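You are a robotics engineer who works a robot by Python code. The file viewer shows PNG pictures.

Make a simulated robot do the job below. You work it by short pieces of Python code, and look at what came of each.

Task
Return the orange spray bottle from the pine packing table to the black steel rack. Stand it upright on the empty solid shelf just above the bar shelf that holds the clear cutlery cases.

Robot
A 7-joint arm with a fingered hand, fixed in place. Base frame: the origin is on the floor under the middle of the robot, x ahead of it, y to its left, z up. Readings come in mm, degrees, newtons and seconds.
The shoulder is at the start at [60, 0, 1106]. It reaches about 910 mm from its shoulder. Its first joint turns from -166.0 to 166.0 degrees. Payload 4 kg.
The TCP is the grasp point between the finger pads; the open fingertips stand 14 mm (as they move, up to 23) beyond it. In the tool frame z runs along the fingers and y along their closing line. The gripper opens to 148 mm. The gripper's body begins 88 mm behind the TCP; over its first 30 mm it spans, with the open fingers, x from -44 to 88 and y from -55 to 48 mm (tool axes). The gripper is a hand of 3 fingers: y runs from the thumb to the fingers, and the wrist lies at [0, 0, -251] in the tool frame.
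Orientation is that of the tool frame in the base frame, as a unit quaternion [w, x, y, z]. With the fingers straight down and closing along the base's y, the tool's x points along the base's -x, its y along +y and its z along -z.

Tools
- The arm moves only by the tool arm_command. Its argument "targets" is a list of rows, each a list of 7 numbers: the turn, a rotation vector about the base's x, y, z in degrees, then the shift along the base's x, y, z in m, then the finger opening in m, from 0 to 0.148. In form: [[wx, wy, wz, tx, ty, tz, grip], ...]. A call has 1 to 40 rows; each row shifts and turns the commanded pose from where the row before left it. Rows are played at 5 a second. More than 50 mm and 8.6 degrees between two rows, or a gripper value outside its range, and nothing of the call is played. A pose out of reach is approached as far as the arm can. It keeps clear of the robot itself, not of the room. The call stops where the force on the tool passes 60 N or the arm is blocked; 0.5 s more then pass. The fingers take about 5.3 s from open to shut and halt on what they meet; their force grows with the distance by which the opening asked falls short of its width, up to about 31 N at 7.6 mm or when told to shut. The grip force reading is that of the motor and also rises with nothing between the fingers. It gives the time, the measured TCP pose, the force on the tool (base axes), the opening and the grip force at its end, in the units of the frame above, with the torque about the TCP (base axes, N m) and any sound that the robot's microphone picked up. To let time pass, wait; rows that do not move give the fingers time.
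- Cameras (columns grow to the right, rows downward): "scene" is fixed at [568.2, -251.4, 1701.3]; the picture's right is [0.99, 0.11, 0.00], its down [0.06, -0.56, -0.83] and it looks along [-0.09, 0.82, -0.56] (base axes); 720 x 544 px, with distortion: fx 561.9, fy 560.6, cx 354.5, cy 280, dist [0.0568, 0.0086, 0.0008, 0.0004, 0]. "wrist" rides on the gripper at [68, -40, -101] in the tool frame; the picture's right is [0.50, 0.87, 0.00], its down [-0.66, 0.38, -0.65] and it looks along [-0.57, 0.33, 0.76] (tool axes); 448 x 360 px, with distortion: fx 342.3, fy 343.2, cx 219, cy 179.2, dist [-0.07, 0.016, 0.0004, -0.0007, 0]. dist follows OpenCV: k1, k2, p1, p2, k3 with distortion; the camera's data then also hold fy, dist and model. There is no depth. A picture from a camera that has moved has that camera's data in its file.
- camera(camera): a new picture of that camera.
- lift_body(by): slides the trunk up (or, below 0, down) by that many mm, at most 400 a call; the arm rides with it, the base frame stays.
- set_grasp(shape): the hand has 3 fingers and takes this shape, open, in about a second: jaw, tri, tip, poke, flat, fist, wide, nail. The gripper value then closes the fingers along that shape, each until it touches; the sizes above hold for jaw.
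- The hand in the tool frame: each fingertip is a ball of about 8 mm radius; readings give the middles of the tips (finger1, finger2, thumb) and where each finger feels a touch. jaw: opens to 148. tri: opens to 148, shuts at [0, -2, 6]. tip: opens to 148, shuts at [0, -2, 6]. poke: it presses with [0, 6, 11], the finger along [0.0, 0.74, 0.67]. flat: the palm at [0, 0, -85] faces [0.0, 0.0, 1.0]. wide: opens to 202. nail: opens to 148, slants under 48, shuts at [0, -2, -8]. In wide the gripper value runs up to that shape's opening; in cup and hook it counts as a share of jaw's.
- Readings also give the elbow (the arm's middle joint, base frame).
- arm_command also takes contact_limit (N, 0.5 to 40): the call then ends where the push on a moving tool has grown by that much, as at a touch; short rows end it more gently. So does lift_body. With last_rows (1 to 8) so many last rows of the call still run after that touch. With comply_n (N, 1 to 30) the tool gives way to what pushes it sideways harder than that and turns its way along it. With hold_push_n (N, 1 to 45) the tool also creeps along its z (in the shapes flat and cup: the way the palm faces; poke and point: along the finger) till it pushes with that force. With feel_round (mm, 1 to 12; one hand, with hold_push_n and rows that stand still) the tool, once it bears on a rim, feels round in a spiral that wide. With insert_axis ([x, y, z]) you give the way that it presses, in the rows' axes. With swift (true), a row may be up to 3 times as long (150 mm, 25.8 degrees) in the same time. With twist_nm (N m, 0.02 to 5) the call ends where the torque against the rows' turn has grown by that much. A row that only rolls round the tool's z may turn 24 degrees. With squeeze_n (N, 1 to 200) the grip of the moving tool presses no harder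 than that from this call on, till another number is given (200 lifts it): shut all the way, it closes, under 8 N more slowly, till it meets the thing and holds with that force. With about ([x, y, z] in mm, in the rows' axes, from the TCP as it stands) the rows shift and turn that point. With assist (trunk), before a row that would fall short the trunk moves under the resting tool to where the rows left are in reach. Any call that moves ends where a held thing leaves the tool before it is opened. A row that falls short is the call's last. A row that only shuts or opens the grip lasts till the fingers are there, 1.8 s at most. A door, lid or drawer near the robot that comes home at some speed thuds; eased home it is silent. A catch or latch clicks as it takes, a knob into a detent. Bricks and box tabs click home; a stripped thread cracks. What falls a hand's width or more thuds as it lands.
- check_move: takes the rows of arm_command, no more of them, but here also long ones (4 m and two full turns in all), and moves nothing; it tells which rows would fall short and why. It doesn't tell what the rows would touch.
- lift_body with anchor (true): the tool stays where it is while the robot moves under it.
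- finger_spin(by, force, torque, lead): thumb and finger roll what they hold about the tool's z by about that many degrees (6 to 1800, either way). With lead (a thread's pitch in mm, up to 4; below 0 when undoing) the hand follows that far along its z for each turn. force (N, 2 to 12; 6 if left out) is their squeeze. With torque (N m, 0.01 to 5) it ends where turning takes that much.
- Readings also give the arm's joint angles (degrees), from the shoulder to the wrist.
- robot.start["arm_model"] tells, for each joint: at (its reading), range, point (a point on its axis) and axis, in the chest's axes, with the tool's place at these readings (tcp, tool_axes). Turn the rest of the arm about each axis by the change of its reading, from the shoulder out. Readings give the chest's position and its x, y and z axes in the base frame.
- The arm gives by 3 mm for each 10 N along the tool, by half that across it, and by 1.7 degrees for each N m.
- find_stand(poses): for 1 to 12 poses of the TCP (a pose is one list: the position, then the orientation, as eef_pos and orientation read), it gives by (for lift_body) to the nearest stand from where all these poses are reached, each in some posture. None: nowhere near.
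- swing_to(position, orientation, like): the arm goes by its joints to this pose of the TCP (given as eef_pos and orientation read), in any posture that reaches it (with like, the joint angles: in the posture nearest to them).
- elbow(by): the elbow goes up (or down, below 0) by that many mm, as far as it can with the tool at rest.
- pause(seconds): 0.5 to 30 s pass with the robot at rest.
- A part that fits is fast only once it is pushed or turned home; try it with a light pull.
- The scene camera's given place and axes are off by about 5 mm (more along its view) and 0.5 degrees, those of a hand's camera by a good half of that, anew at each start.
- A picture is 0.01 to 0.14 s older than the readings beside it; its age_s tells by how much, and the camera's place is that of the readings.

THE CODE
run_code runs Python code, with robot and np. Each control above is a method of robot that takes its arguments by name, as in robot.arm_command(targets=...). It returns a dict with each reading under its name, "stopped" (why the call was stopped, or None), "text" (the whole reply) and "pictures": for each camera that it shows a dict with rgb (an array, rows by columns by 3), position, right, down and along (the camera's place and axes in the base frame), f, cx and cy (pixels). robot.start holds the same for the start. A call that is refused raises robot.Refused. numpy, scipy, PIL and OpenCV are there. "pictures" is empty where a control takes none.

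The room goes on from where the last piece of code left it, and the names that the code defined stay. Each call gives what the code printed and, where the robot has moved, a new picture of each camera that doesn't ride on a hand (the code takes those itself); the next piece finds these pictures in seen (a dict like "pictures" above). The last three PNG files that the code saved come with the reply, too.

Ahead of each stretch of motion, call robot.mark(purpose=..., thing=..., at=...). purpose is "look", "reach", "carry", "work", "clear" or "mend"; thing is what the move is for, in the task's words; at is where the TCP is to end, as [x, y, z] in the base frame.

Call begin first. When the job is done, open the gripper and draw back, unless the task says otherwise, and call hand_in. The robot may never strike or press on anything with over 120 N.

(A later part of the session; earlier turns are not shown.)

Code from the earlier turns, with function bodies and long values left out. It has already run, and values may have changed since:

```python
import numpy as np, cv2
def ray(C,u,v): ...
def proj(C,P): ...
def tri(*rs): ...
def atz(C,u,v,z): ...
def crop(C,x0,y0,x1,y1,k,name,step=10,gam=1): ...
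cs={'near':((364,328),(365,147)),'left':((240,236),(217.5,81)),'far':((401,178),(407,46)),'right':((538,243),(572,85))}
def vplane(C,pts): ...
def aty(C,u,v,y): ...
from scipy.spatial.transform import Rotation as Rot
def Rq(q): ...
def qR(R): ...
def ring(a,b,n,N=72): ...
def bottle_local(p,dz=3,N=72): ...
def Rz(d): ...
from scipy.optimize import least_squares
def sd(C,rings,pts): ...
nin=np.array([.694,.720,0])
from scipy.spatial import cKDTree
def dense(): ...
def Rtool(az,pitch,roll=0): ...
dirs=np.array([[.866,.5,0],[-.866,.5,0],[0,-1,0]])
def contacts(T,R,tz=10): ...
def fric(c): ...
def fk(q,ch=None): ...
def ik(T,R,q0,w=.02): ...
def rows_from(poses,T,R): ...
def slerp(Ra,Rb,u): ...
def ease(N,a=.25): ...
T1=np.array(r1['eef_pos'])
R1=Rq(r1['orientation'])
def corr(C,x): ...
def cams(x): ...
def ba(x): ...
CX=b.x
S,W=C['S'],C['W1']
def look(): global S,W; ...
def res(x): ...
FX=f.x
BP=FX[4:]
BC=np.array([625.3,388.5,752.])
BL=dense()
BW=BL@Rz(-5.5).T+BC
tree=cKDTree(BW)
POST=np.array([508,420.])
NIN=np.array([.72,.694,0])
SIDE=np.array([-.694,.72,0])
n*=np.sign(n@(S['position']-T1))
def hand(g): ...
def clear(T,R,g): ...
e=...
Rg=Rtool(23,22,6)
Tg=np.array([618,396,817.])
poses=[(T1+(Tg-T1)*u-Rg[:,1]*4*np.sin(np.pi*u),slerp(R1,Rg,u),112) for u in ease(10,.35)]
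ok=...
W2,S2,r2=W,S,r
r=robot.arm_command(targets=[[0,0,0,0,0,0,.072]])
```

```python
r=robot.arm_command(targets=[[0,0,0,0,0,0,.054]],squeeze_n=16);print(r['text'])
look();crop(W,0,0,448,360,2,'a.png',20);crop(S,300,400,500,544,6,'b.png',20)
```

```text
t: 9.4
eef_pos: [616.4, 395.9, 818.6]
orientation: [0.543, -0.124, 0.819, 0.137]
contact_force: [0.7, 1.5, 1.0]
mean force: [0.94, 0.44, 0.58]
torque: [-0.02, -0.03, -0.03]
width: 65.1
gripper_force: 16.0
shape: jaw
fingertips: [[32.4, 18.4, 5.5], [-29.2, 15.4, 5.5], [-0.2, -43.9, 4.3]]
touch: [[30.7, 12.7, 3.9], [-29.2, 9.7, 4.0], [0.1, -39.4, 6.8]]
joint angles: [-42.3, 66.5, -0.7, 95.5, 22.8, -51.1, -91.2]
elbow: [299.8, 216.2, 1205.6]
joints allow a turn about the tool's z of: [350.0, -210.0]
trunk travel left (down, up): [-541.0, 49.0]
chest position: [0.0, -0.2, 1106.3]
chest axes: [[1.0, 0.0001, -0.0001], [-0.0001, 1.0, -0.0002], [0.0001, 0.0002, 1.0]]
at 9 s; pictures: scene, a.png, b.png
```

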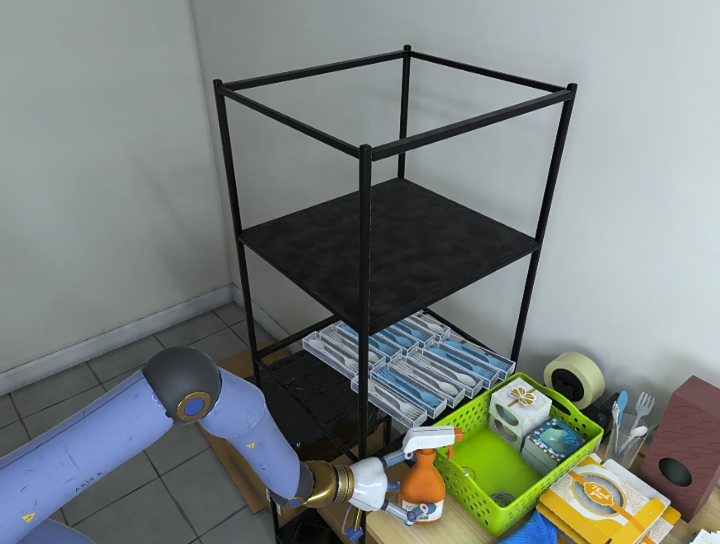

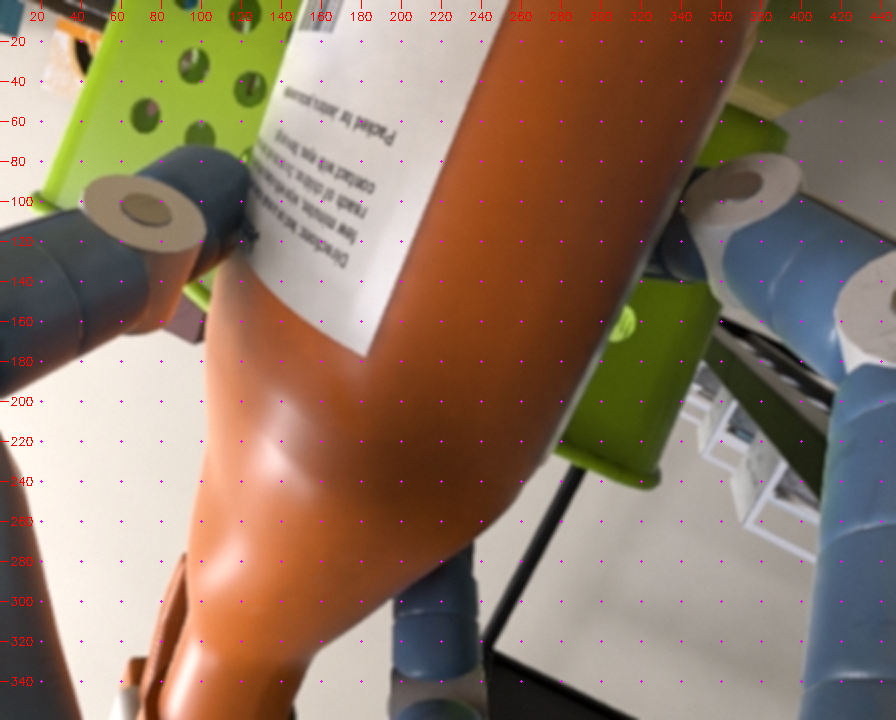

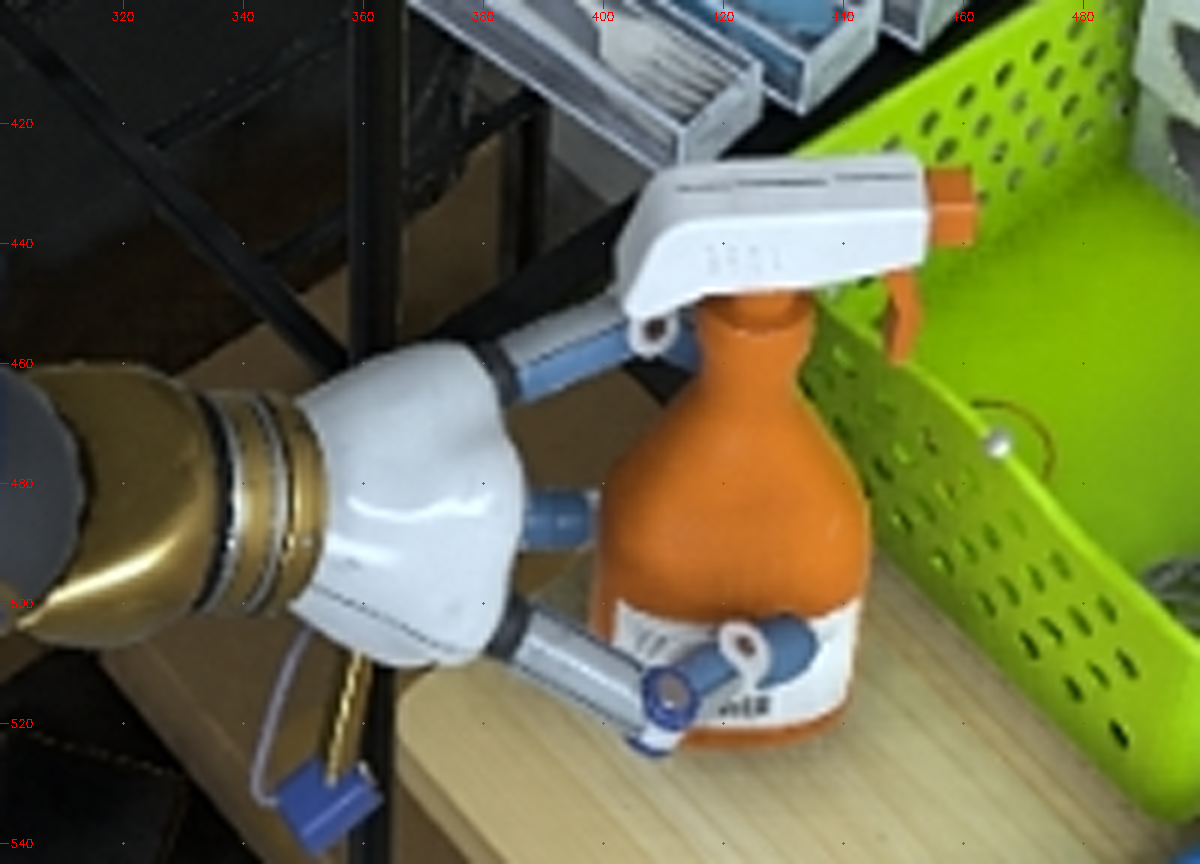

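```python
W3,S3,r3=W,S,r
T3=np.array(r['eef_pos']);R3=Rq(r['orientation'])
for k,(a,b) in cs.items():
    P=atz(S,*a,1150);o,d=ray(S,*b);t=np.dot(P[:2]-o[:2],d[:2])/np.dot(d[:2],d[:2]);print(k,P,(o+t*d).round(1))
P0=np.array([*POST,0])
for p,off in [((240,101),-5),((300,129),-5),((350,153.5),-5),((260,250),-5),((340,312),-5),((340,318),-5)]:
    o,d=ray(S,*p);print(p,(o+d*np.dot(P0+NIN*off-o,nin)/np.dot(d,nin)).round(1))
head=np.array([[u,v,w] for u in(-42,-20,0,20,40,58) for v in(-12,12) for w in(178,226)])
held=((np.r_[bottle_local(BP,25,16).reshape(-1,3),head]@Rz(12).T+[622,386.5,752])-T3)@R3
from scipy.interpolate import CubicSpline
def path(wps,N,a=.25):
    wps=np.array(wps,float);d=np.r_[0,np.cumsum(np.linalg.norm(np.diff(wps[:,:3],axis=0),axis=1))]
    sp=CubicSpline(d/d[-1],wps,bc_type='natural');return [sp(u) for u in ease(N,a)]
wps=[[*T3,0],[600,376,872,0],[500,335,1030,6],[385,385,1170,20],[328,470,1232,33]]
poses=[(p[:3],Rz(p[3])@R3,54) for p in path(wps,26)]
ins=[(p[:3],Rz(p[3])@R3,54) for p in path([wps[-1],[365,515,1238,35],[465,630,1238,35]],10)]
q=np.array(r['joint angles']);H=hand(72)
for t,R,g in poses+ins:
    P=np.r_[held,H[:,:3]]@R.T+t;rad=np.r_[np.zeros(len(held)),H[:,3]];q=ik(t,R,q)
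    dep=(P-P0)@NIN;lat=(P-P0)@SIDE
    print(t.round(),'post',(np.linalg.norm(P[:,:2]-POST,axis=1)-rad-7).min().round(),'rack',(np.hypot(np.minimum(dep,0),np.minimum(lat,0))-rad-7).min().round(),q.round(),fk(q)[2][3].round())
print(robot.check_move(targets=rows_from(poses+ins+[(ins[-1][0]-[0,0,25],ins[-1][1],54)],T3,R3))['text'])
```

```text
near [ 509.1  420.9 1150. ] [ 507.4  420.7 1442.5]
left [ 238.   681.1 1150. ] [ 235.6  680.2 1446.4]
far [ 541.9  997.3 1150. ] [ 539.8  997.2 1444. ]
right [ 816.8  718.  1150. ] [ 815.4  718.4 1445.7]
(240, 101) [ 287.3  625.7 1431.6]
(300, 129) [ 406.4  511.  1430.6]
(350, 153.5) [ 486.8  433.5 1428.1]
(260, 250) [ 294.9  618.4 1159. ]
(340, 312) [ 467.4  452.2 1154. ]
(340, 318) [ 467.2  452.4 1141.6]
[616. 395. 821.] post 10.0 rack 10.0 [-42.  66.  -1.  96.  23. -51. -91.] [ 298.  217. 1210.]
[614. 393. 827.] post 12.0 rack 12.0 [-42.  65.  -1.  97.  23. -51. -91.] [ 297.  215. 1216.]
[611. 389. 837.] post 13.0 rack 13.0 [-42.  63.  -1.  99.  23. -51. -91.] [ 295.  212. 1226.]
[607. 384. 850.] post 17.0 rack 17.0 [-42.  60.  -1. 102.  23. -51. -91.] [ 291.  208. 1241.]
[601. 377. 868.] post 22.0 rack 22.0 [-42.  57.  -1. 105.  22. -51. -91.] [ 285.  202. 1259.]
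[593. 370. 889.] post 27.0 rack 27.0 [-42.  53.  -1. 109.  22. -51. -91.] [ 277.  193. 1280.]
[581. 361. 914.] post 34.0 rack 34.0 [-42.  48.  -1. 114.  21. -51. -91.] [ 265.  183. 1304.]
[567. 353. 937.] post 39.0 rack 39.0 [-42.  43.  -1. 119.  21. -51. -91.] [ 252.  170. 1327.]
[552. 346. 961.] post 43.0 rack 43.0 [-42.  38.  -1. 123.  20. -50. -91.] [ 236.  157. 1349.]
[535. 340. 984.] post 46.0 rack 46.0 [-42.  33.  -0. 127.  19. -49. -91.] [ 218.  143. 1369.]
[ 518.  337. 1007.] post 46.0 rack 46.0 [-43.  28.  -0. 131.  19. -47. -92.] [ 199.  127. 1388.]
[ 500.  335. 1030.] post 44.0 rack 44.0 [-43.  22.   0. 134.  19. -45. -93.] [ 177.  110. 1404.]
[ 482.  336. 1053.] post 46.0 rack 46.0 [-44.  17.   1. 136.  20. -42. -94.] [ 154.   91. 1418.]
[ 464.  339. 1076.] post 52.0 rack 52.0 [-45.  11.   1. 138.  21. -39. -96.] [ 132.   72. 1429.]
[ 445.  344. 1098.] post 44.0 rack 44.0 [-46.   6.   2. 139.  23. -35. -99.] [ 110.   54. 1437.]
[ 428.  352. 1120.] post 41.0 rack 41.0 [ -47.    2.    3.  139.   25.  -31. -102.] [  91.   36. 1441.]
[ 410.  363. 1140.] post 45.0 rack 44.0 [ -48.   -2.    4.  138.   28.  -27. -105.] [  76.   21. 1444.]
[ 394.  376. 1160.] post 52.0 rack 45.0 [ -49.   -4.    6.  137.   32.  -23. -109.] [  64.   10. 1445.]
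[ 379.  392. 1177.] post 60.0 rack 45.0 [ -49.   -6.    7.  135.   35.  -20. -113.] [  57.    3. 1445.]
[ 364.  411. 1193.] post 74.0 rack 42.0 [ -49.   -7.    9.  132.   38.  -16. -116.] [5.300e+01 1.000e+00 1.445e+03]
[ 353.  428. 1205.] post 91.0 rack 38.0 [ -49.   -7.   11.  130.   40.  -14. -119.] [5.200e+01 1.000e+00 1.445e+03]
[ 344.  443. 1215.] post 106.0 rack 34.0 [ -49.   -6.   12.  127.   42.  -12. -121.] [  53.    3. 1445.]
[ 337.  455. 1223.] post 119.0 rack 31.0 [ -48.   -6.   13.  125.   44.  -10. -123.] [  54.    6. 1445.]
[ 332.  463. 1228.] post 125.0 rack 28.0 [ -48.   -5.   14.  124.   45.   -9. -125.] [  55.    8. 1445.]
[ 329.  468. 1231.] post 128.0 rack 27.0 [ -48.   -5.   15.  123.   46.   -9. -126.] [  56.    9. 1445.]
[ 328.  470. 1232.] post 130.0 rack 26.0 [ -48.   -5.   15.  123.   46.   -8. -127.] [  56.   10. 1445.]
[ 331.  474. 1233.] post 127.0 rack 20.0 [ -48.   -4.   15.  122.   45.   -8. -126.] [  60.   13. 1445.]
[ 342.  487. 1235.] post 119.0 rack 4.0 [ -48.   -2.   14.  119.   43.   -7. -125.] [  70.   25. 1444.]
[ 360.  508. 1237.] post 105.0 rack -7.0 [ -47.    3.   14.  114.   40.   -6. -124.] [  88.   43. 1441.]
[ 377.  530. 1239.] post 92.0 rack -12.0 [ -49.    7.   12.  108.   41.   -4. -126.] [ 105.   62. 1436.]
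[ 395.  551. 1240.] post 85.0 rack -16.0 [ -53.   11.    7.  102.   42.   -2. -128.] [ 118.   83. 1429.]
[ 413.  572. 1240.] post 85.0 rack -16.0 [ -57.   16.    1.   96.   42.   -0. -127.] [ 128.  106. 1420.]
[ 432.  593. 1240.] post 92.0 rack -16.0 [ -61.   20.   -4.   90.   42.    3. -126.] [ 136.  130. 1409.]
[ 450.  613. 1239.] post 90.0 rack -16.0 [ -63.   25.   -9.   83.   42.    5. -123.] [ 143.  155. 1395.]
[ 461.  626. 1238.] post 90.0 rack -29.0 [ -65.   28.  -11.   78.   41.    7. -122.] [ 148.  170. 1385.]
[ 465.  630. 1238.] post 91.0 rack -29.0 [ -65.   29.  -12.   76.   41.    8. -121.] [ 150.  175. 1382.]
every row is in reach
fingertips at the last pose, as now bent (base frame): [[444.0, 636.0, 1184.0], [464.0, 650.0, 1240.0], [504.0, 609.0, 1207.0]]
at 9 s; pictures: scene
```

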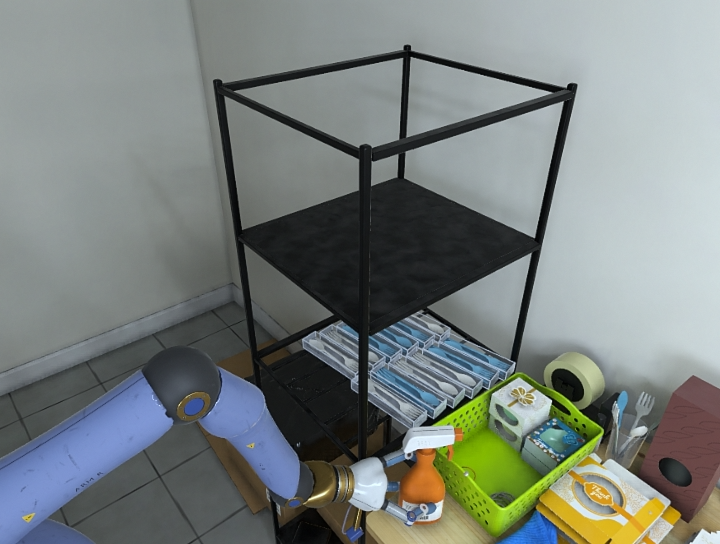

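```python
Tplace=[465,630,1217]
robot.mark(purpose='carry',thing='orange spray bottle',at=Tplace)
Ta=np.array([600,376,872.])
poses=[(T3+(Ta-T3)*u,R3,54) for u in ease(5,.4)]
r=robot.arm_command(targets=rows_from(poses,T3,R3));print(r['text'])
look();crop(W,0,0,448,360,2,'a.png',20);crop(S,300,380,500,544,6,'b.png',20)
```

```text
t: 10.8
eef_pos: [599.6, 376.6, 871.2]
orientation: [0.541, -0.124, 0.82, 0.139]
contact_force: [0.2, -0.2, -5.8]
torque: [0.08, 0.03, 0.0]
width: 64.0
gripper_force: 15.9
shape: jaw
fingertips: [[29.4, 15.1, 3.2], [-25.6, 15.7, 3.8], [-0.1, -44.9, 5.7]]
touch: [[30.3, 9.8, 4.6], [-25.2, 11.0, 3.7], [-0.9, -40.2, 6.6]]
joint angles: [-41.2, 56.3, -0.1, 106.3, 21.6, -51.6, -90.9]
elbow: [285.1, 197.9, 1263.8]
joints allow a turn about the tool's z of: [360.0, -210.0]
trunk travel left (down, up): [-541.0, 49.0]
chest position: [0.3, -0.0, 1106.0]
chest axes: [[1.0, 0.0, -0.0004], [0.0, 1.0, -0.0004], [0.0004, 0.0004, 1.0]]
at 11 s; pictures: scene, a.png, b.png
```

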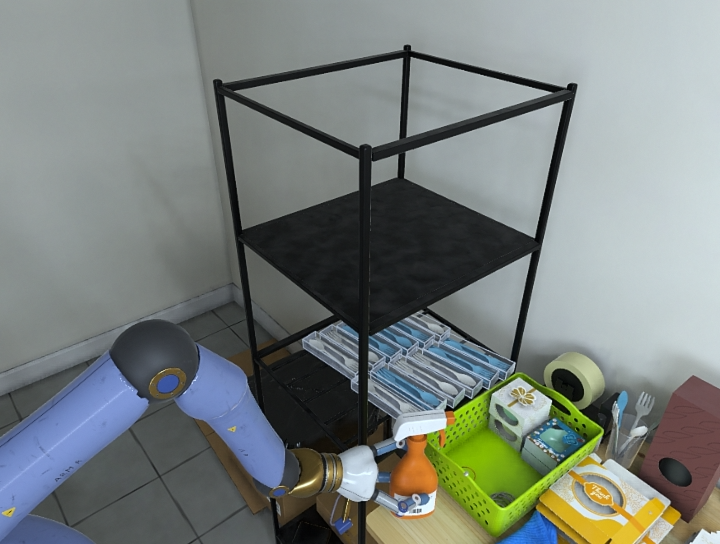

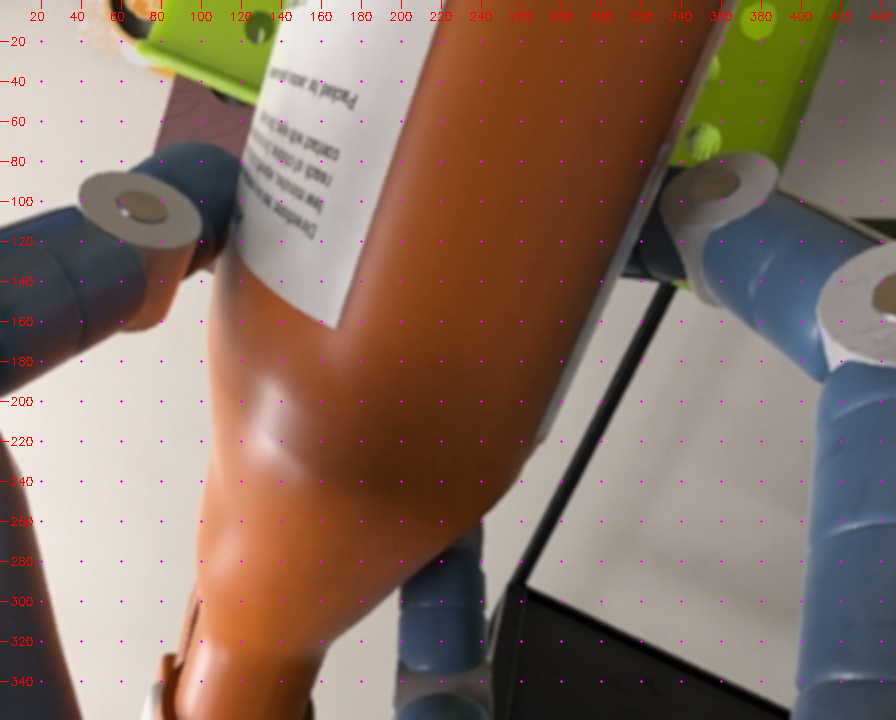

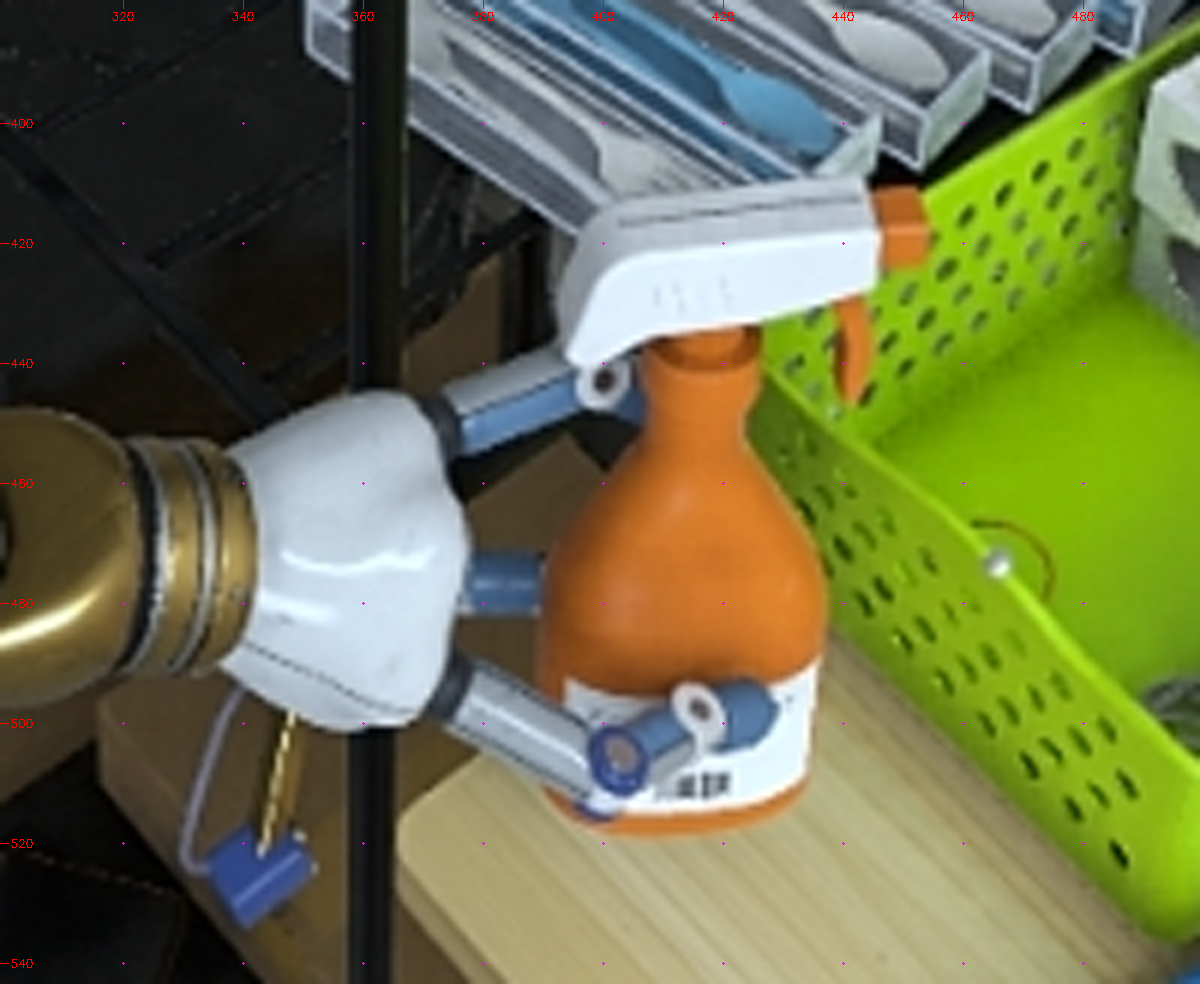

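```python
W4,S4,r4=W,S,r
wps=[[*Ta,0],[565,352,940,1.5],[500,333,1030,6],[383,383,1170,20],[326,468,1234,33]]
poses=[(p[:3],Rz(p[3])@R3,54) for p in path(wps,22)]
robot.mark(purpose='carry',thing='orange spray bottle',at=Tplace)
r=robot.arm_command(targets=rows_from(poses,Ta,R3),squeeze_n=22);print(r['text']);Tc,Rc=poses[-1][:2]
look();crop(W,0,0,448,360,2,'a.png',20);crop(S,120,120,360,400,4,'b.png',20)
```

```text
t: 15.7
eef_pos: [326.3, 469.5, 1233.5]
orientation: [0.48, -0.353, 0.75, 0.286]
contact_force: [0.2, -0.1, -5.4]
torque: [0.07, 0.02, -0.04]
width: 64.0
gripper_force: 22.0
shape: jaw
fingertips: [[30.1, 14.4, 4.6], [-24.0, 14.4, 3.8], [-0.1, -44.9, 5.7]]
touch: [[30.3, 8.5, 3.0], [-23.9, 10.0, 1.8], [0.8, -40.9, 5.9]]
joint angles: [-45.6, -5.8, 17.0, 123.0, 47.2, -7.5, -127.3]
elbow: [52.3, 5.3, 1442.9]
joints allow a turn about the tool's z of: [320.0, -160.0]
trunk travel left (down, up): [-541.0, 49.0]
chest position: [0.1, -0.0, 1106.0]
chest axes: [[1.0, 0.0, -0.0002], [0.0, 1.0, -0.0004], [0.0002, 0.0004, 1.0]]
at 16 s; pictures: scene, a.png, b.png
```

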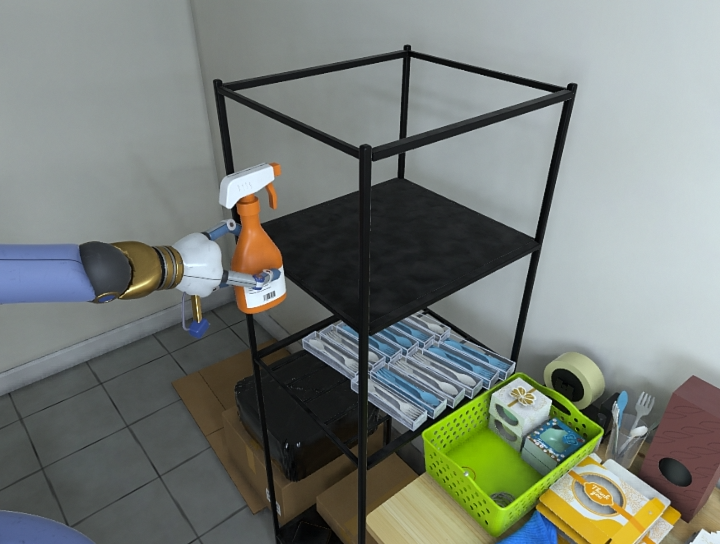

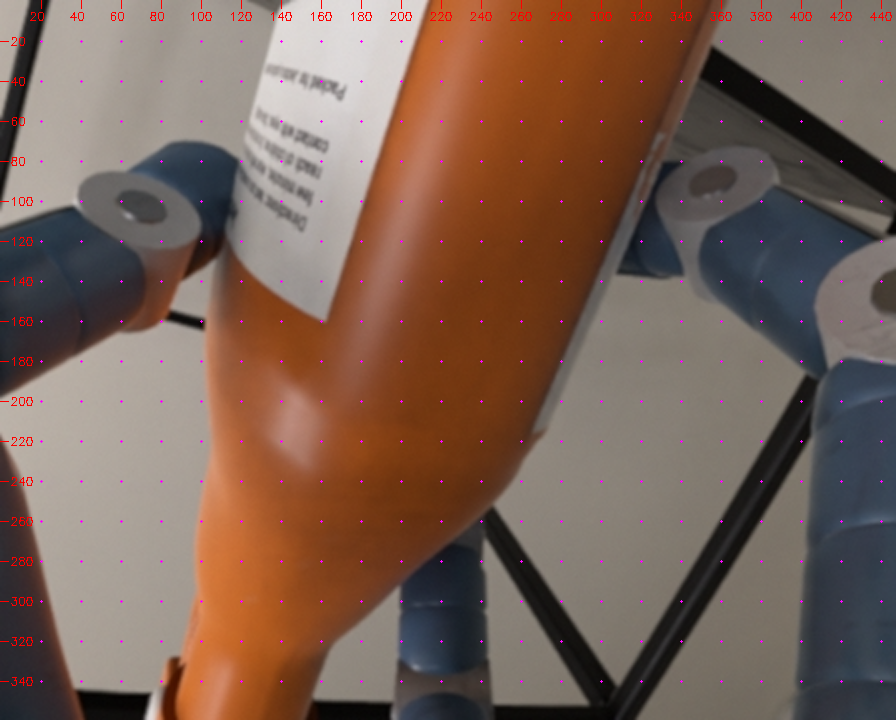

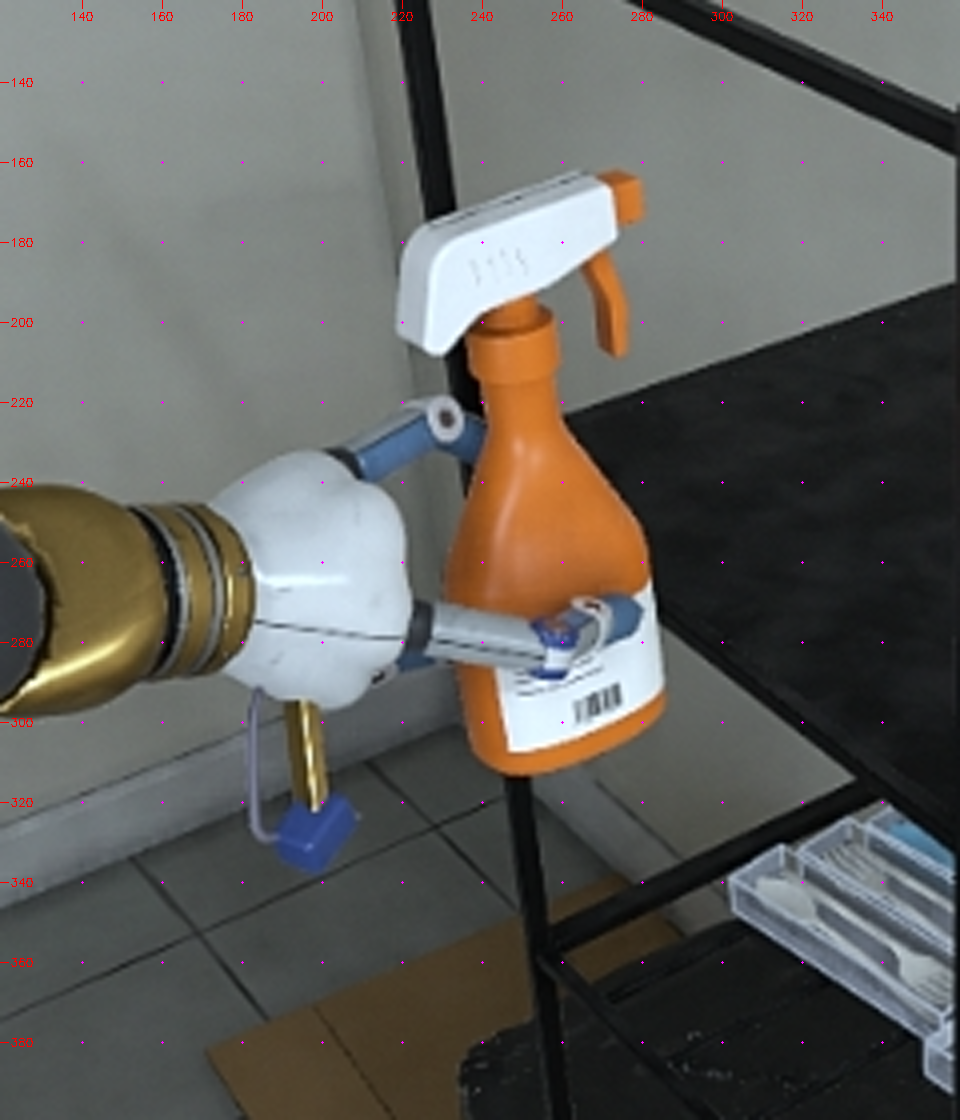

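```python
W5,S5,r5=W,S,r
T5=np.array(r['eef_pos']);R5=Rq(r['orientation'])
for p in [(356,23),(448,87),(350,38),(448,103)]:
    o,d=ray(W,*p);print(p,(o+d*np.dot(P0-NIN*5-o,nin)/np.dot(d,nin)).round(1))
# edge as the meeting of two planes
def plane(C,a,b):
    o,d=ray(C,*a);n=np.cross(d,ray(C,*b)[1]);n/=np.linalg.norm(n);return n,n@o
for nm,(a,b) in {'top':(plane(W,(350,38),(448,103)),plane(S,(260,250),(340,312))),'bot':(plane(W,(356,23),(448,87)),plane(S,(260,256),(340,318)))}.items():
    print(nm,np.linalg.solve([a[0],b[0],[1,0,0]],[a[1],b[1],285]).round(1))
silS=[(240.3,219),(241,228),(238,240),(233,255),(230.5,266),(234.5,289),(236.5,303),(240,310.5),(248,313.3),(260,311.5),(272,307.5),(283,301),(286,295),(284.5,280),(282,260),(279.5,250),(270,238),(261,226),(258.7,218)]
silW=[(356,3),(343,40),(330,70),(290,165),(270,215),(255,243),(243,259),(190,298),(165,321),(156,345),(91,340),(98,315),(98,280),(102,245),(105.5,215),(102.5,180),(104,150),(135,20)]
def Rb(x): return Rot.from_rotvec(np.radians([x[4],x[5],0])).as_matrix()@Rz(x[3])
lab=Rz(5.5)@(np.array([585.9,377.3,814.4])-BC);print(lab)
def res(x):
    L=bottle_local(BP)@Rb(x).T+x[:3];l=Rb(x)@lab+x[:3]
    return np.r_[sd(S,L,silS),.25*np.array(sd(W,L,silW)),.25*(proj(W,l)[0]-[162.5,160])]
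f=least_squares(res,[335,465,1165,55,1,1],diff_step=None,jac=lambda x:np.array([(res(x+d*.3)-res(x-d*.3))/.6 for d in np.eye(6)]).T);print(f.x.round(1),f.fun.round(1));XB=f.x
crop(S,200,150,310,325,6,'a.png')
```

```text
(356, 23) [ 322.1  592.3 1142.3]
(448, 87) [ 248.   663.7 1143.8]
(350, 38) [ 321.6  592.8 1151.7]
(448, 103) [ 241.5  669.9 1153.5]
top [ 285.   637.7 1150.6]
bot [ 285.   630.6 1142.4]
[-38.14513779 -14.92476007  62.4       ]
[ 339.7  455.  1162.    46.7   -4.3   -2.8] [-0.1  0.4  1.1  0.7  0.5  0.6  0.3 -1.2 -0.4 -0.1 -0.7 -0.8 -0.4 -0.4
 -0.2 -1.2  0.4  0.9  0.9  0.3 -0.1  0.1  0.4  0.2 -1.6 -2.1 -0.3  0.9
  1.1 -0.6 -0.4 -1.4  0.3  1.7  1.   1.3  0.8  0.8 -0.4]
at 16 s; pictures: a.png
```

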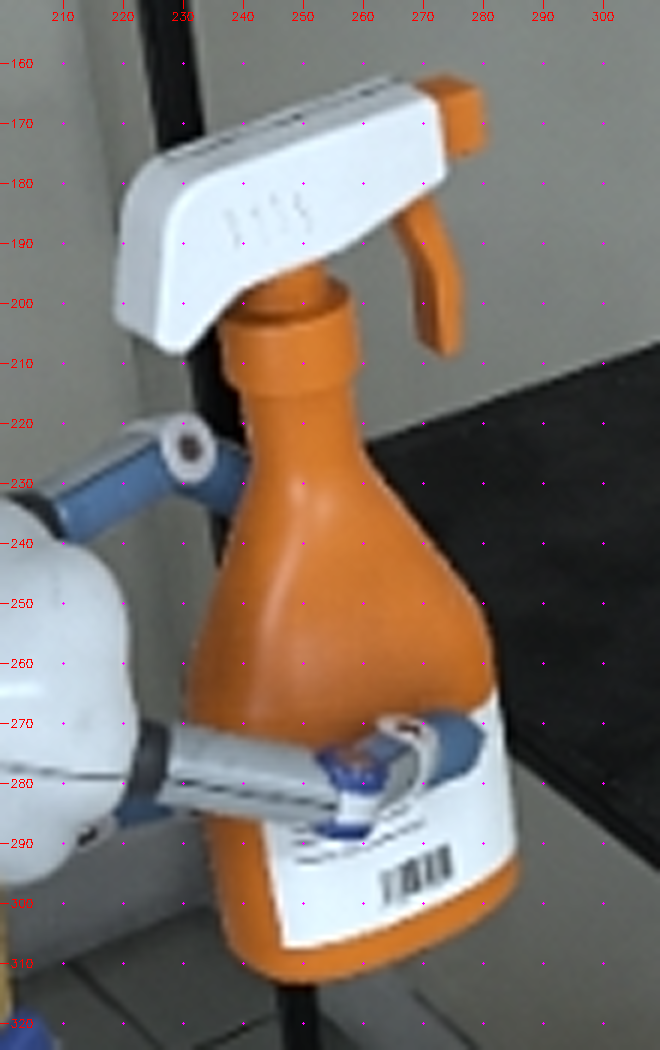

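```python
C=cams(CX)
sil5S,sil5W=silS,silW
sil1S=[(419.5,459),(416,464),(410,469),(404.5,476),(402,484),(401.3,494),(400.8,508),(403,514),(412,520),(422,522.7),(432,523.5),(440,521.5),(444,515),(446,501),(447.5,489),(446.5,481),(443,473),(438.5,466),(435.7,460)]
sil1W=[(267,3),(260,27),(250,52),(243,67),(233,80),(220,92),(205,109),(190,125),(184,136),(180,147),(150,136),(156,120),(156,100),(157,80),(157.5,55),(159,35),(163.5,16),(166.5,3)]
sil2W=[(380,25),(360,67),(325,138),(290,210),(268,240),(243,263),(200,290),(165,314),(155,335),(95,315),(102,295),(102,260),(105,215),(103,170),(105,135),(113,105),(130,52),(146,4)]
sil5S=[(240.3,218),(241.2,227),(238.5,238),(233.5,253),(230.5,266),(233.5,289),(236.5,304),(240,310.5),(248,313.3),(260,311.5),(272,307.3),(283,301),(286.2,295),(284.3,280),(282,260),(279.3,250),(270,238),(261,226.5),(258.7,217)]
zs=[0,4,70,82,95,115,133,142,180]
def shape(p):
    A,B,n=p[:3];a_=[A-3,A,A,*p[3:7],p[11],p[11]];b_=[B-3,B,B,*p[7:11],p[11],p[11]];o=[]
    for z in [0,4,35,70,76,82,88,95,105,115,124,133,142,175]:
        a,b=np.interp(z,zs,a_),np.interp(z,zs,b_);r_=ring(a,b,np.interp(z,[0,80,110,138],[n,n,p[12],2]),96);o.append(np.c_[r_,np.full(96,z)])
    return np.array(o)
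F=[dict(S0=(378.5,495),W0=(301.5,110),S1=(402.8,493),W1=(217.5,31.5),W2=(228,185),W5=(162.5,160)),
dict(S0=(378.5,512),W0=(297,98.5),S1=(402,509.5),S5=(246.7,307)),
dict(S0=(397,517.5),W0=(283,110),S1=(421,514.7),S5=(269,295)),
dict(S0=(426.5,466),W0=(285.5,161.5),S1=(452,462),W1=(143,123.5),W2=(90,271),S5=(272.5,207)),
dict(S1=(455.5,447),W1=(115,167),S5=(273.7,178.5)),
dict(S1=(456.3,437.7),W1=(111,187),S5=(272,167))]
def views(x):
    p0=np.r_[x[0:2],x[5],x[2],0,0];p1=np.r_[x[3:7],0,0];p5=x[7:13]
    return dict(S0=(C['S'],p0,1),W0=(C['W0'],p0,1),S1=(C['S'],p1,1),W1=(C['W1'],p1,.5),W2=(W2,p1,.3),S5=(S5,p5,1),W5=(W5,p5,.3))
def res(x):
    V=views(x);L=shape(x[13:26]);o=[[x[25]-2.5]]
    for k,sl in dict(S1=sil1S,W1=sil1W,W2=sil2W,S5=sil5S,W5=sil5W).items():
        c,p,w=V[k];o.append(w*np.array(sd(c,L@Rb(p).T+p[:3],sl)))
    for i,f_ in enumerate(F):
        for k,uv in f_.items():
            c,p,w=V[k];o.append(w*(proj(c,Rb(p)@x[26+3*i:29+3*i]+p[:3])[0]-uv))
    return np.concatenate(o)
x0=np.r_[583,374,-6.5,625.3,388.5,752,-5.5,336,461,1164,52,0,0,40,27,2.8,38,32,23,15,26,23,19,14.5,13.5,2.5,-38,-15,62,-38,-15,14,0,-27,28,40,0,154,46,-12,200,46,-12,220]
f=least_squares(res,x0,jac=lambda x:np.array([(res(x+d*.1)-res(x-d*.1))/.2 for d in np.eye(len(x))]).T,max_nfev=25)
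np.set_printoptions(suppress=True);print(f.x.round(1));print(f.fun.round(1));XB=f.x[7:13];SH=f.x[13:26]
```

```text
[ 584.3  377.    -9.   624.8  389.9  748.1   -5.5  339.9  456.  1159.3
   45.8   -2.7   -2.8   40.6   24.3    3.3   39.4   36.8   25.    15.5
   24.7   21.1   17.9   16.    13.2    2.4  -38.   -15.7   66.1  -36.5
  -17.6   17.7   -0.7  -27.2   28.8   40.1   -3.4  156.8   42.3  -14.5
  205.2   41.6  -13.1  224. ]
[-0.1 -0.1  1.   1.4  0.8  0.   0.1  0.6  1.  -0.5 -1.1 -0.3  0.7  0.1
  0.1 -0.   0.4 -0.1 -0.6 -0.5  1.4  0.8  0.6  0.6  0.5  0.7  0.1  0.8
  0.8  0.7 -0.5 -0.3 -1.1 -1.5 -1.1 -0.4 -1.1 -1.8 -0.9 -1.  -1.  -1.3
 -0.7 -0.1 -0.8 -0.8 -1.3  0.5  0.9  0.5  0.9  0.6  1.   0.6  0.5  0.5
  0.3  0.6  0.8  1.5  0.8  0.1  0.3  0.   1.3  0.5 -0.4 -0.1  0.4  0.5
  0.2 -0.1  0.3  0.  -0.5  0.5 -0.1  0.2  0.4 -0.1 -1.  -1.6 -0.8 -0.
 -0.1 -0.1  0.1 -0.1 -0.1  0.5 -0.5  0.4 -0.1  0.5 -0.1  1.  -0.6 -0.5
 -0.9  0.9 -0.3 -1.4  0.2  0.2 -0.5  0.4  0.5  0.4  0.  -0.2  0.1 -0.3
 -0.3  0.3  0.9  0.5 -0.4  0.1 -0.2 -0.3 -0.5  0.6  0.1  0.6 -0.1 -0.6
 -1.   0.7 -0.7 -1.2  0.1  0.5  0.1 -0.5  0.4  0.7  0.2  0.6 -0.4 -0.5
  1.2  0.7 -0.7 -0.2 -1.4]
at 16 s; pictures: none, as the robot has not moved
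```

```python
Rf=Rz(2)@Rot.from_rotvec(np.radians([2.5,2.4,0])).as_matrix()@Rc
wps=[[*Tc,0],[348,495,1244,.4],[395,550,1246,.9],[445,607,1244,1],[467,633,1235,1]]
poses=[(p[:3],slerp(Rc,Rf,min(p[3],1)),54) for p in path(wps,12)]
held=((np.r_[shape(SH).reshape(-1,3),head+[0,0,3]]@Rb(XB).T+XB[:3])-T5)@R5
for t,R,g in poses:
    P=held@R.T+t;Hh=H[:,:3]@R.T+t;print(t.round(),P[:,2].min().round(),P[:,2].max().round(),((P-P0)@NIN).max().round(),(Hh[:,2]-H[:,3]).min().round())
rows=rows_from(poses,Tc,Rc);c=robot.check_move(targets=rows)['text'];print(c)
if 'every row is in reach' in c:
    Tplace=[467,633,1223]
    robot.mark(purpose='carry',thing='orange spray bottle',at=Tplace)
    r=robot.arm_command(targets=rows);print(r['text']);Tc,Rc=poses[-1][:2]
    look();crop(W,0,0,448,360,2,'a.png',20);crop(S,240,100,460,340,4,'b.png',20,.7)
```

```text
[ 328.  471. 1235.] 1160.0 1390.0 -36.0 1184.0
[ 336.  480. 1239.] 1163.0 1394.0 -24.0 1188.0
[ 348.  495. 1244.] 1168.0 1399.0 -5.0 1192.0
[ 364.  514. 1247.] 1171.0 1401.0 20.0 1194.0
[ 380.  532. 1246.] 1171.0 1401.0 44.0 1193.0
[ 396.  551. 1246.] 1170.0 1400.0 69.0 1192.0
[ 412.  569. 1246.] 1171.0 1401.0 93.0 1192.0
[ 428.  588. 1246.] 1171.0 1401.0 118.0 1192.0
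[ 444.  606. 1244.] 1169.0 1398.0 142.0 1190.0
[ 457.  621. 1240.] 1164.0 1394.0 161.0 1186.0
[ 464.  630. 1236.] 1161.0 1390.0 173.0 1182.0
[ 467.  633. 1235.] 1159.0 1389.0 177.0 1181.0
every row is in reach
fingertips at the last pose, as now bent (base frame): [[448.0, 638.0, 1207.0], [465.0, 650.0, 1258.0], [507.0, 613.0, 1225.0]]
t: 18.9
eef_pos: [467.1, 634.3, 1234.2]
orientation: [0.466, -0.35, 0.748, 0.318]
contact_force: [0.1, -0.1, -5.6]
torque: [0.08, 0.08, -0.01]
width: 63.5
gripper_force: 21.9
shape: jaw
fingertips: [[29.2, 14.5, 4.4], [-24.0, 14.4, 3.8], [-0.1, -44.9, 5.7]]
touch: [[30.3, 9.5, 4.1], [-24.1, 10.4, 2.1], [0.0, -40.8, 5.6]]
joint angles: [-58.3, 29.7, -3.1, 76.5, 39.4, 6.5, -119.9]
elbow: [167.3, 169.1, 1383.6]
joints allow a turn about the tool's z of: [320.0, -150.0]
trunk travel left (down, up): [-541.0, 49.0]
chest position: [0.2, 0.2, 1106.0]
chest axes: [[1.0, 0.0, -0.0003], [0.0, 1.0, -0.0006], [0.0003, 0.0006, 1.0]]
at 19 s; pictures: scene, a.png, b.png
```

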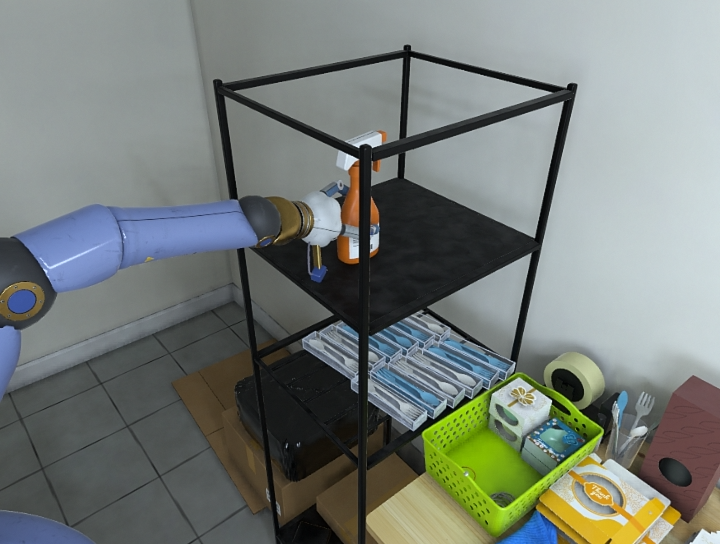

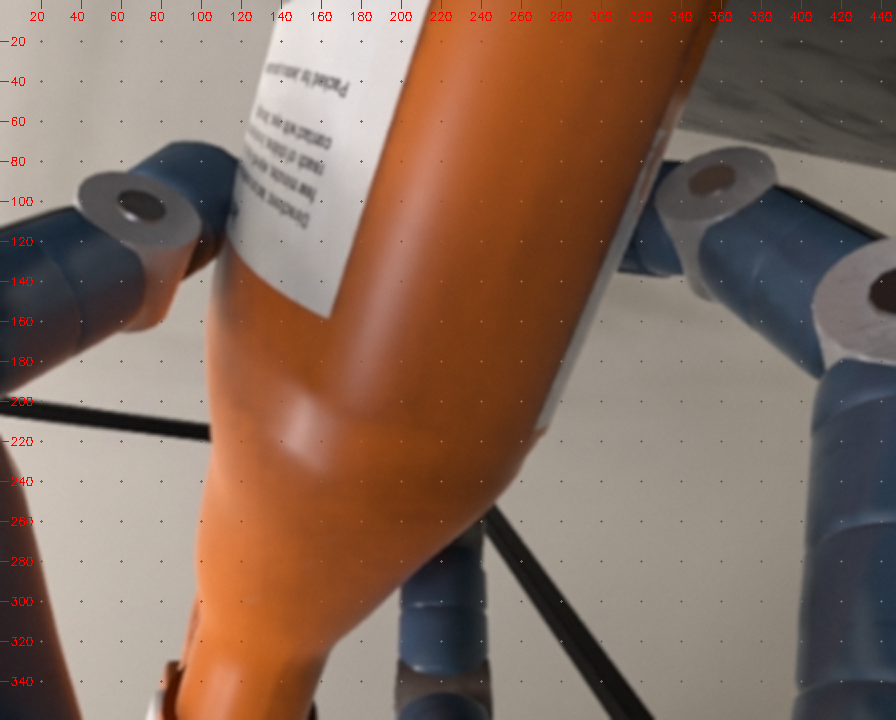

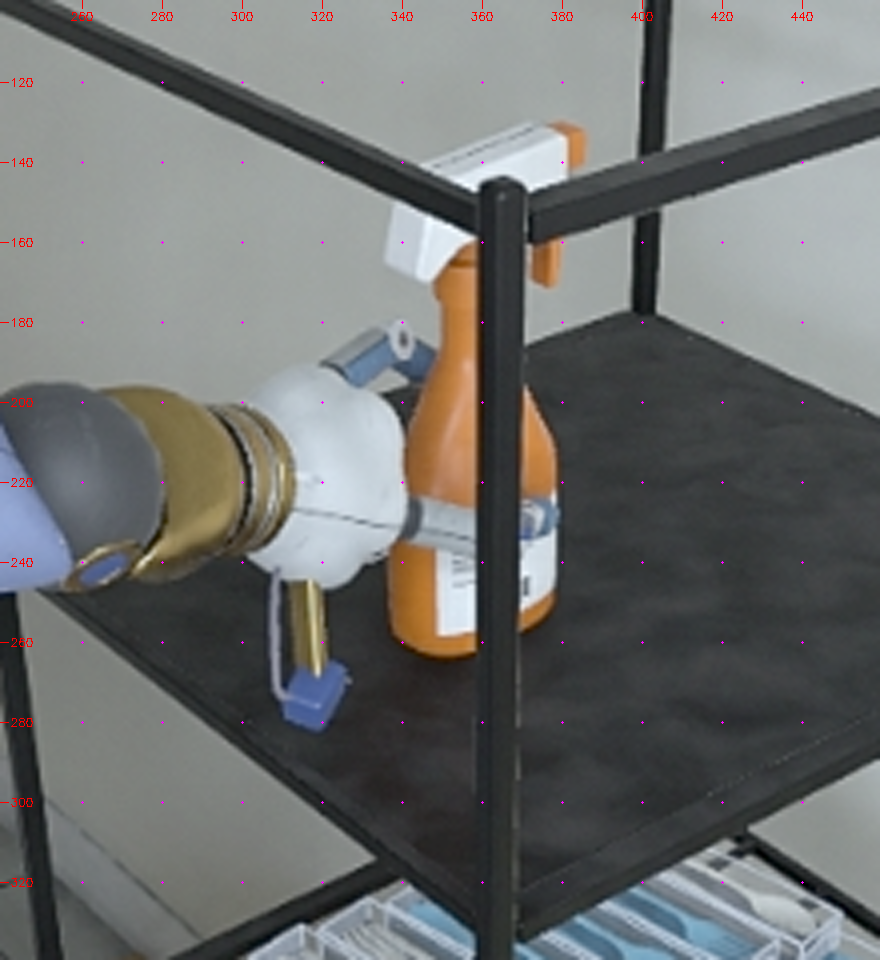

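```python
robot.mark(purpose='carry',thing='orange spray bottle',at=Tplace)
r=robot.arm_command(targets=[[0,0,0,0,0,-.003,.054]]*2+[[0,0,0,0,0,-.0015,.054]]*10,contact_limit=5);print(r['text'])
look();crop(W,0,0,448,360,2,'a.png',20);crop(S,240,100,460,340,4,'b.png',20,.7)
```

```text
t: 21.3
eef_pos: [466.5, 633.0, 1221.9]
orientation: [0.465, -0.351, 0.748, 0.319]
contact_force: [-0.3, 0.3, -2.8]
torque: [0.01, 0.01, 0.0]
width: 63.0
gripper_force: 22.4
shape: jaw
fingertips: [[30.2, 14.1, 3.8], [-24.0, 14.4, 3.8], [-0.1, -44.9, 5.7]]
touch: [[29.7, 8.7, 3.2], [-23.8, 9.9, 2.7], [0.7, -41.9, 6.5]]
joint angles: [-55.8, 30.0, 0.7, 78.1, 39.2, 4.2, -121.3]
elbow: [173.9, 164.4, 1378.9]
joints allow a turn about the tool's z of: [320.0, -150.0]
trunk travel left (down, up): [-541.0, 49.0]
chest position: [0.1, 0.1, 1105.9]
chest axes: [[1.0, 0.0, -0.0002], [0.0, 1.0, -0.0005], [0.0002, 0.0005, 1.0]]
stopped in row 10: the force on the tool changed by as much as was asked; the commanded pose now lies on the row's line, as far along as the tool got
at 21 s; pictures: scene, a.png, b.png
```

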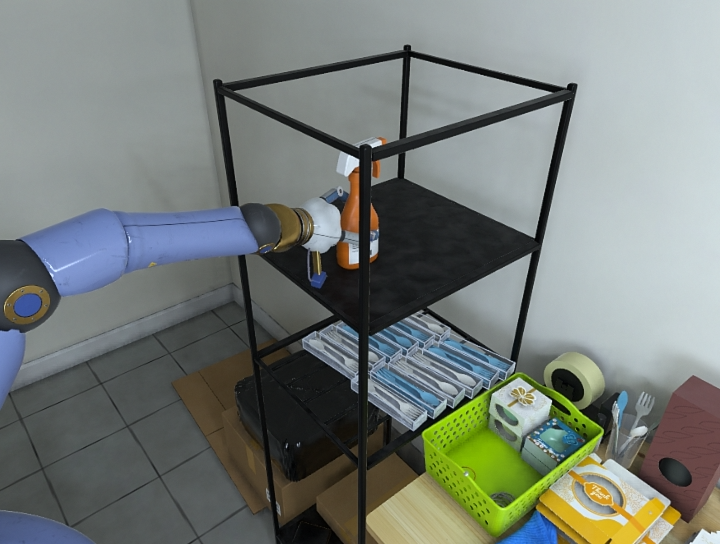

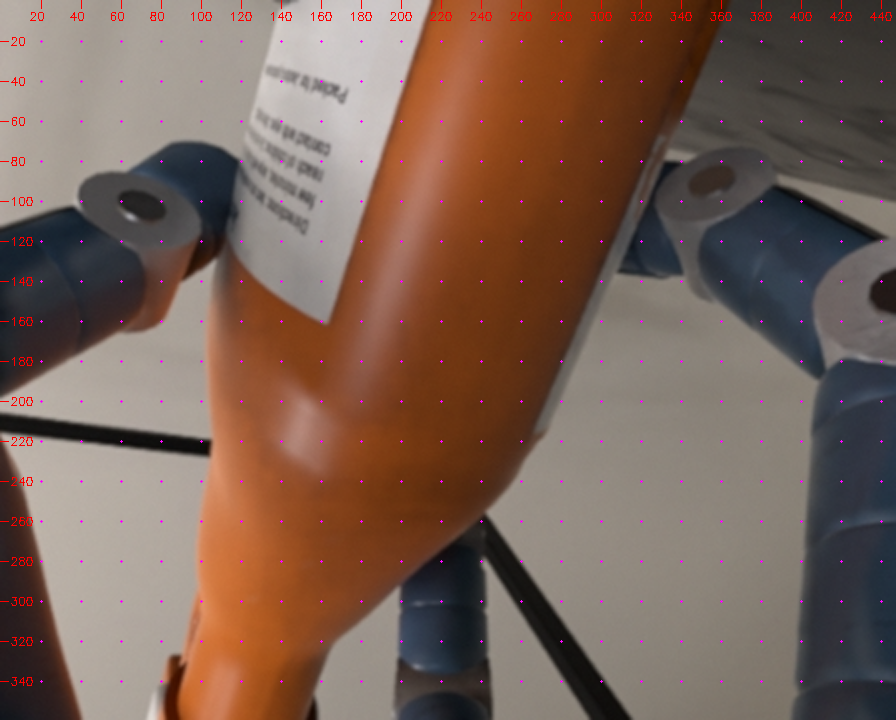

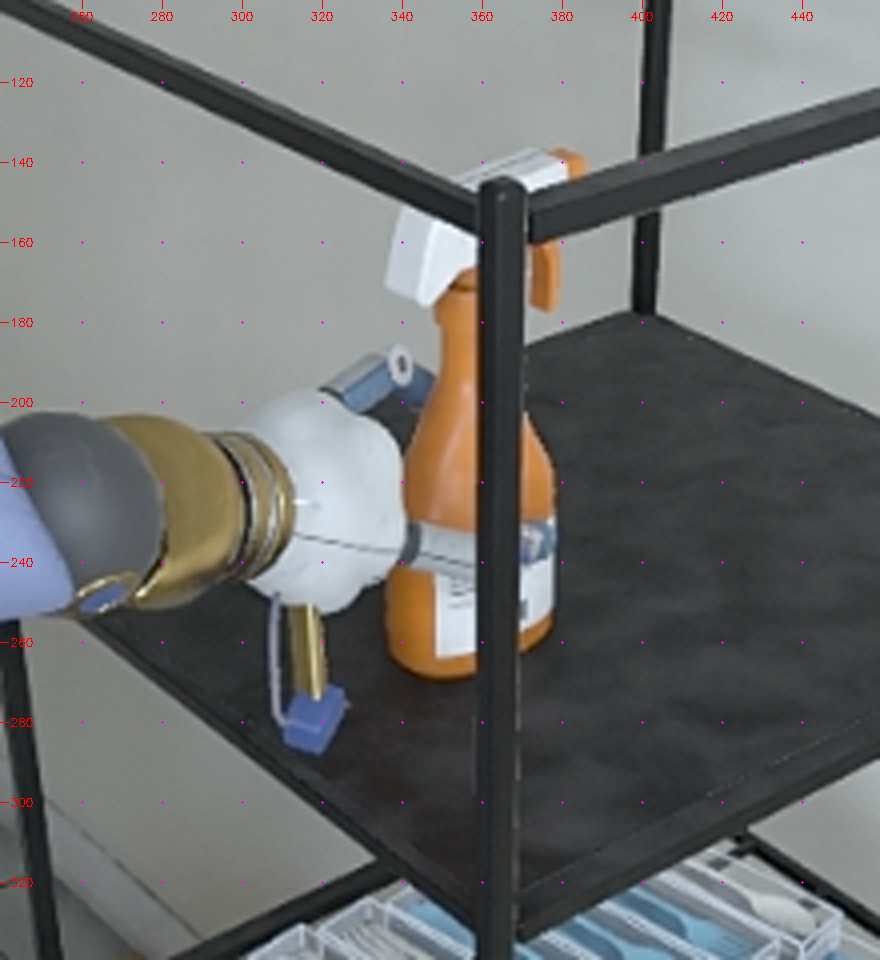

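```python
T6=np.array(r['eef_pos']);R6=Rq(r['orientation'])
fw=R6[:,2]*[1,1,0];fw/=np.linalg.norm(fw);Tend=T6-fw*200+[0,0,45]
robot.mark(purpose='clear',thing='orange spray bottle',at=Tend.round().tolist())
r=robot.arm_command(targets=[[0,0,0,0,0,-.001,.066],[0,0,0,0,0,0,.116]]);print(r['text'])
look();crop(W,0,0,448,360,2,'a.png',20);crop(S,240,100,460,340,4,'b.png',20,.7)
Bn=(((BL@Rb(XB).T+XB[:3]+[0,0,3])-T5)@R5)@R6.T+T6;tr=cKDTree(Bn);Ho=hand(116)
for u in np.linspace(0,.4,9):
    P=Ho[:,:3]@R6.T+T6+(Tend-T6)*u;print([(tr.query(P[i*24:i*24+24])[0]-Ho[i*24:i*24+24,3]).min().round(1).item() for i in range(3)],(P[:,2]-Ho[:,3]).min().round())
```

```text
t: 23.0
eef_pos: [465.6, 632.9, 1220.7]
orientation: [0.467, -0.35, 0.748, 0.317]
contact_force: [0.3, -0.5, 0.2]
torque: [-0.01, 0.0, -0.01]
width: 114.9
gripper_force: 0.0
shape: jaw
fingertips: [[57.1, 32.9, 5.7], [-56.3, 32.9, 5.5], [-0.1, -66.7, 6.9]]
joint angles: [-55.6, 30.2, 1.1, 78.1, 39.1, 3.9, -121.4]
elbow: [174.6, 164.0, 1379.3]
joints allow a turn about the tool's z of: [330.0, -150.0]
trunk travel left (down, up): [-541.0, 49.0]
chest position: [-0.1, -0.2, 1106.0]
chest axes: [[1.0, 0.0, 0.0], [0.0, 1.0, -0.0002], [0.0, 0.0002, 1.0]]
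[18.8, 15.9, 14.2] 1164.0
[19.1, 16.1, 15.7] 1167.0
[20.9, 14.9, 17.8] 1169.0
[24.3, 13.9, 20.3] 1171.0
[29.2, 15.3, 23.7] 1173.0
[35.3, 19.1, 28.2] 1176.0
[42.2, 24.8, 33.6] 1178.0
[49.9, 31.7, 39.9] 1180.0
[58.0, 39.5, 47.1] 1182.0
at 23 s; pictures: scene, a.png, b.png
```

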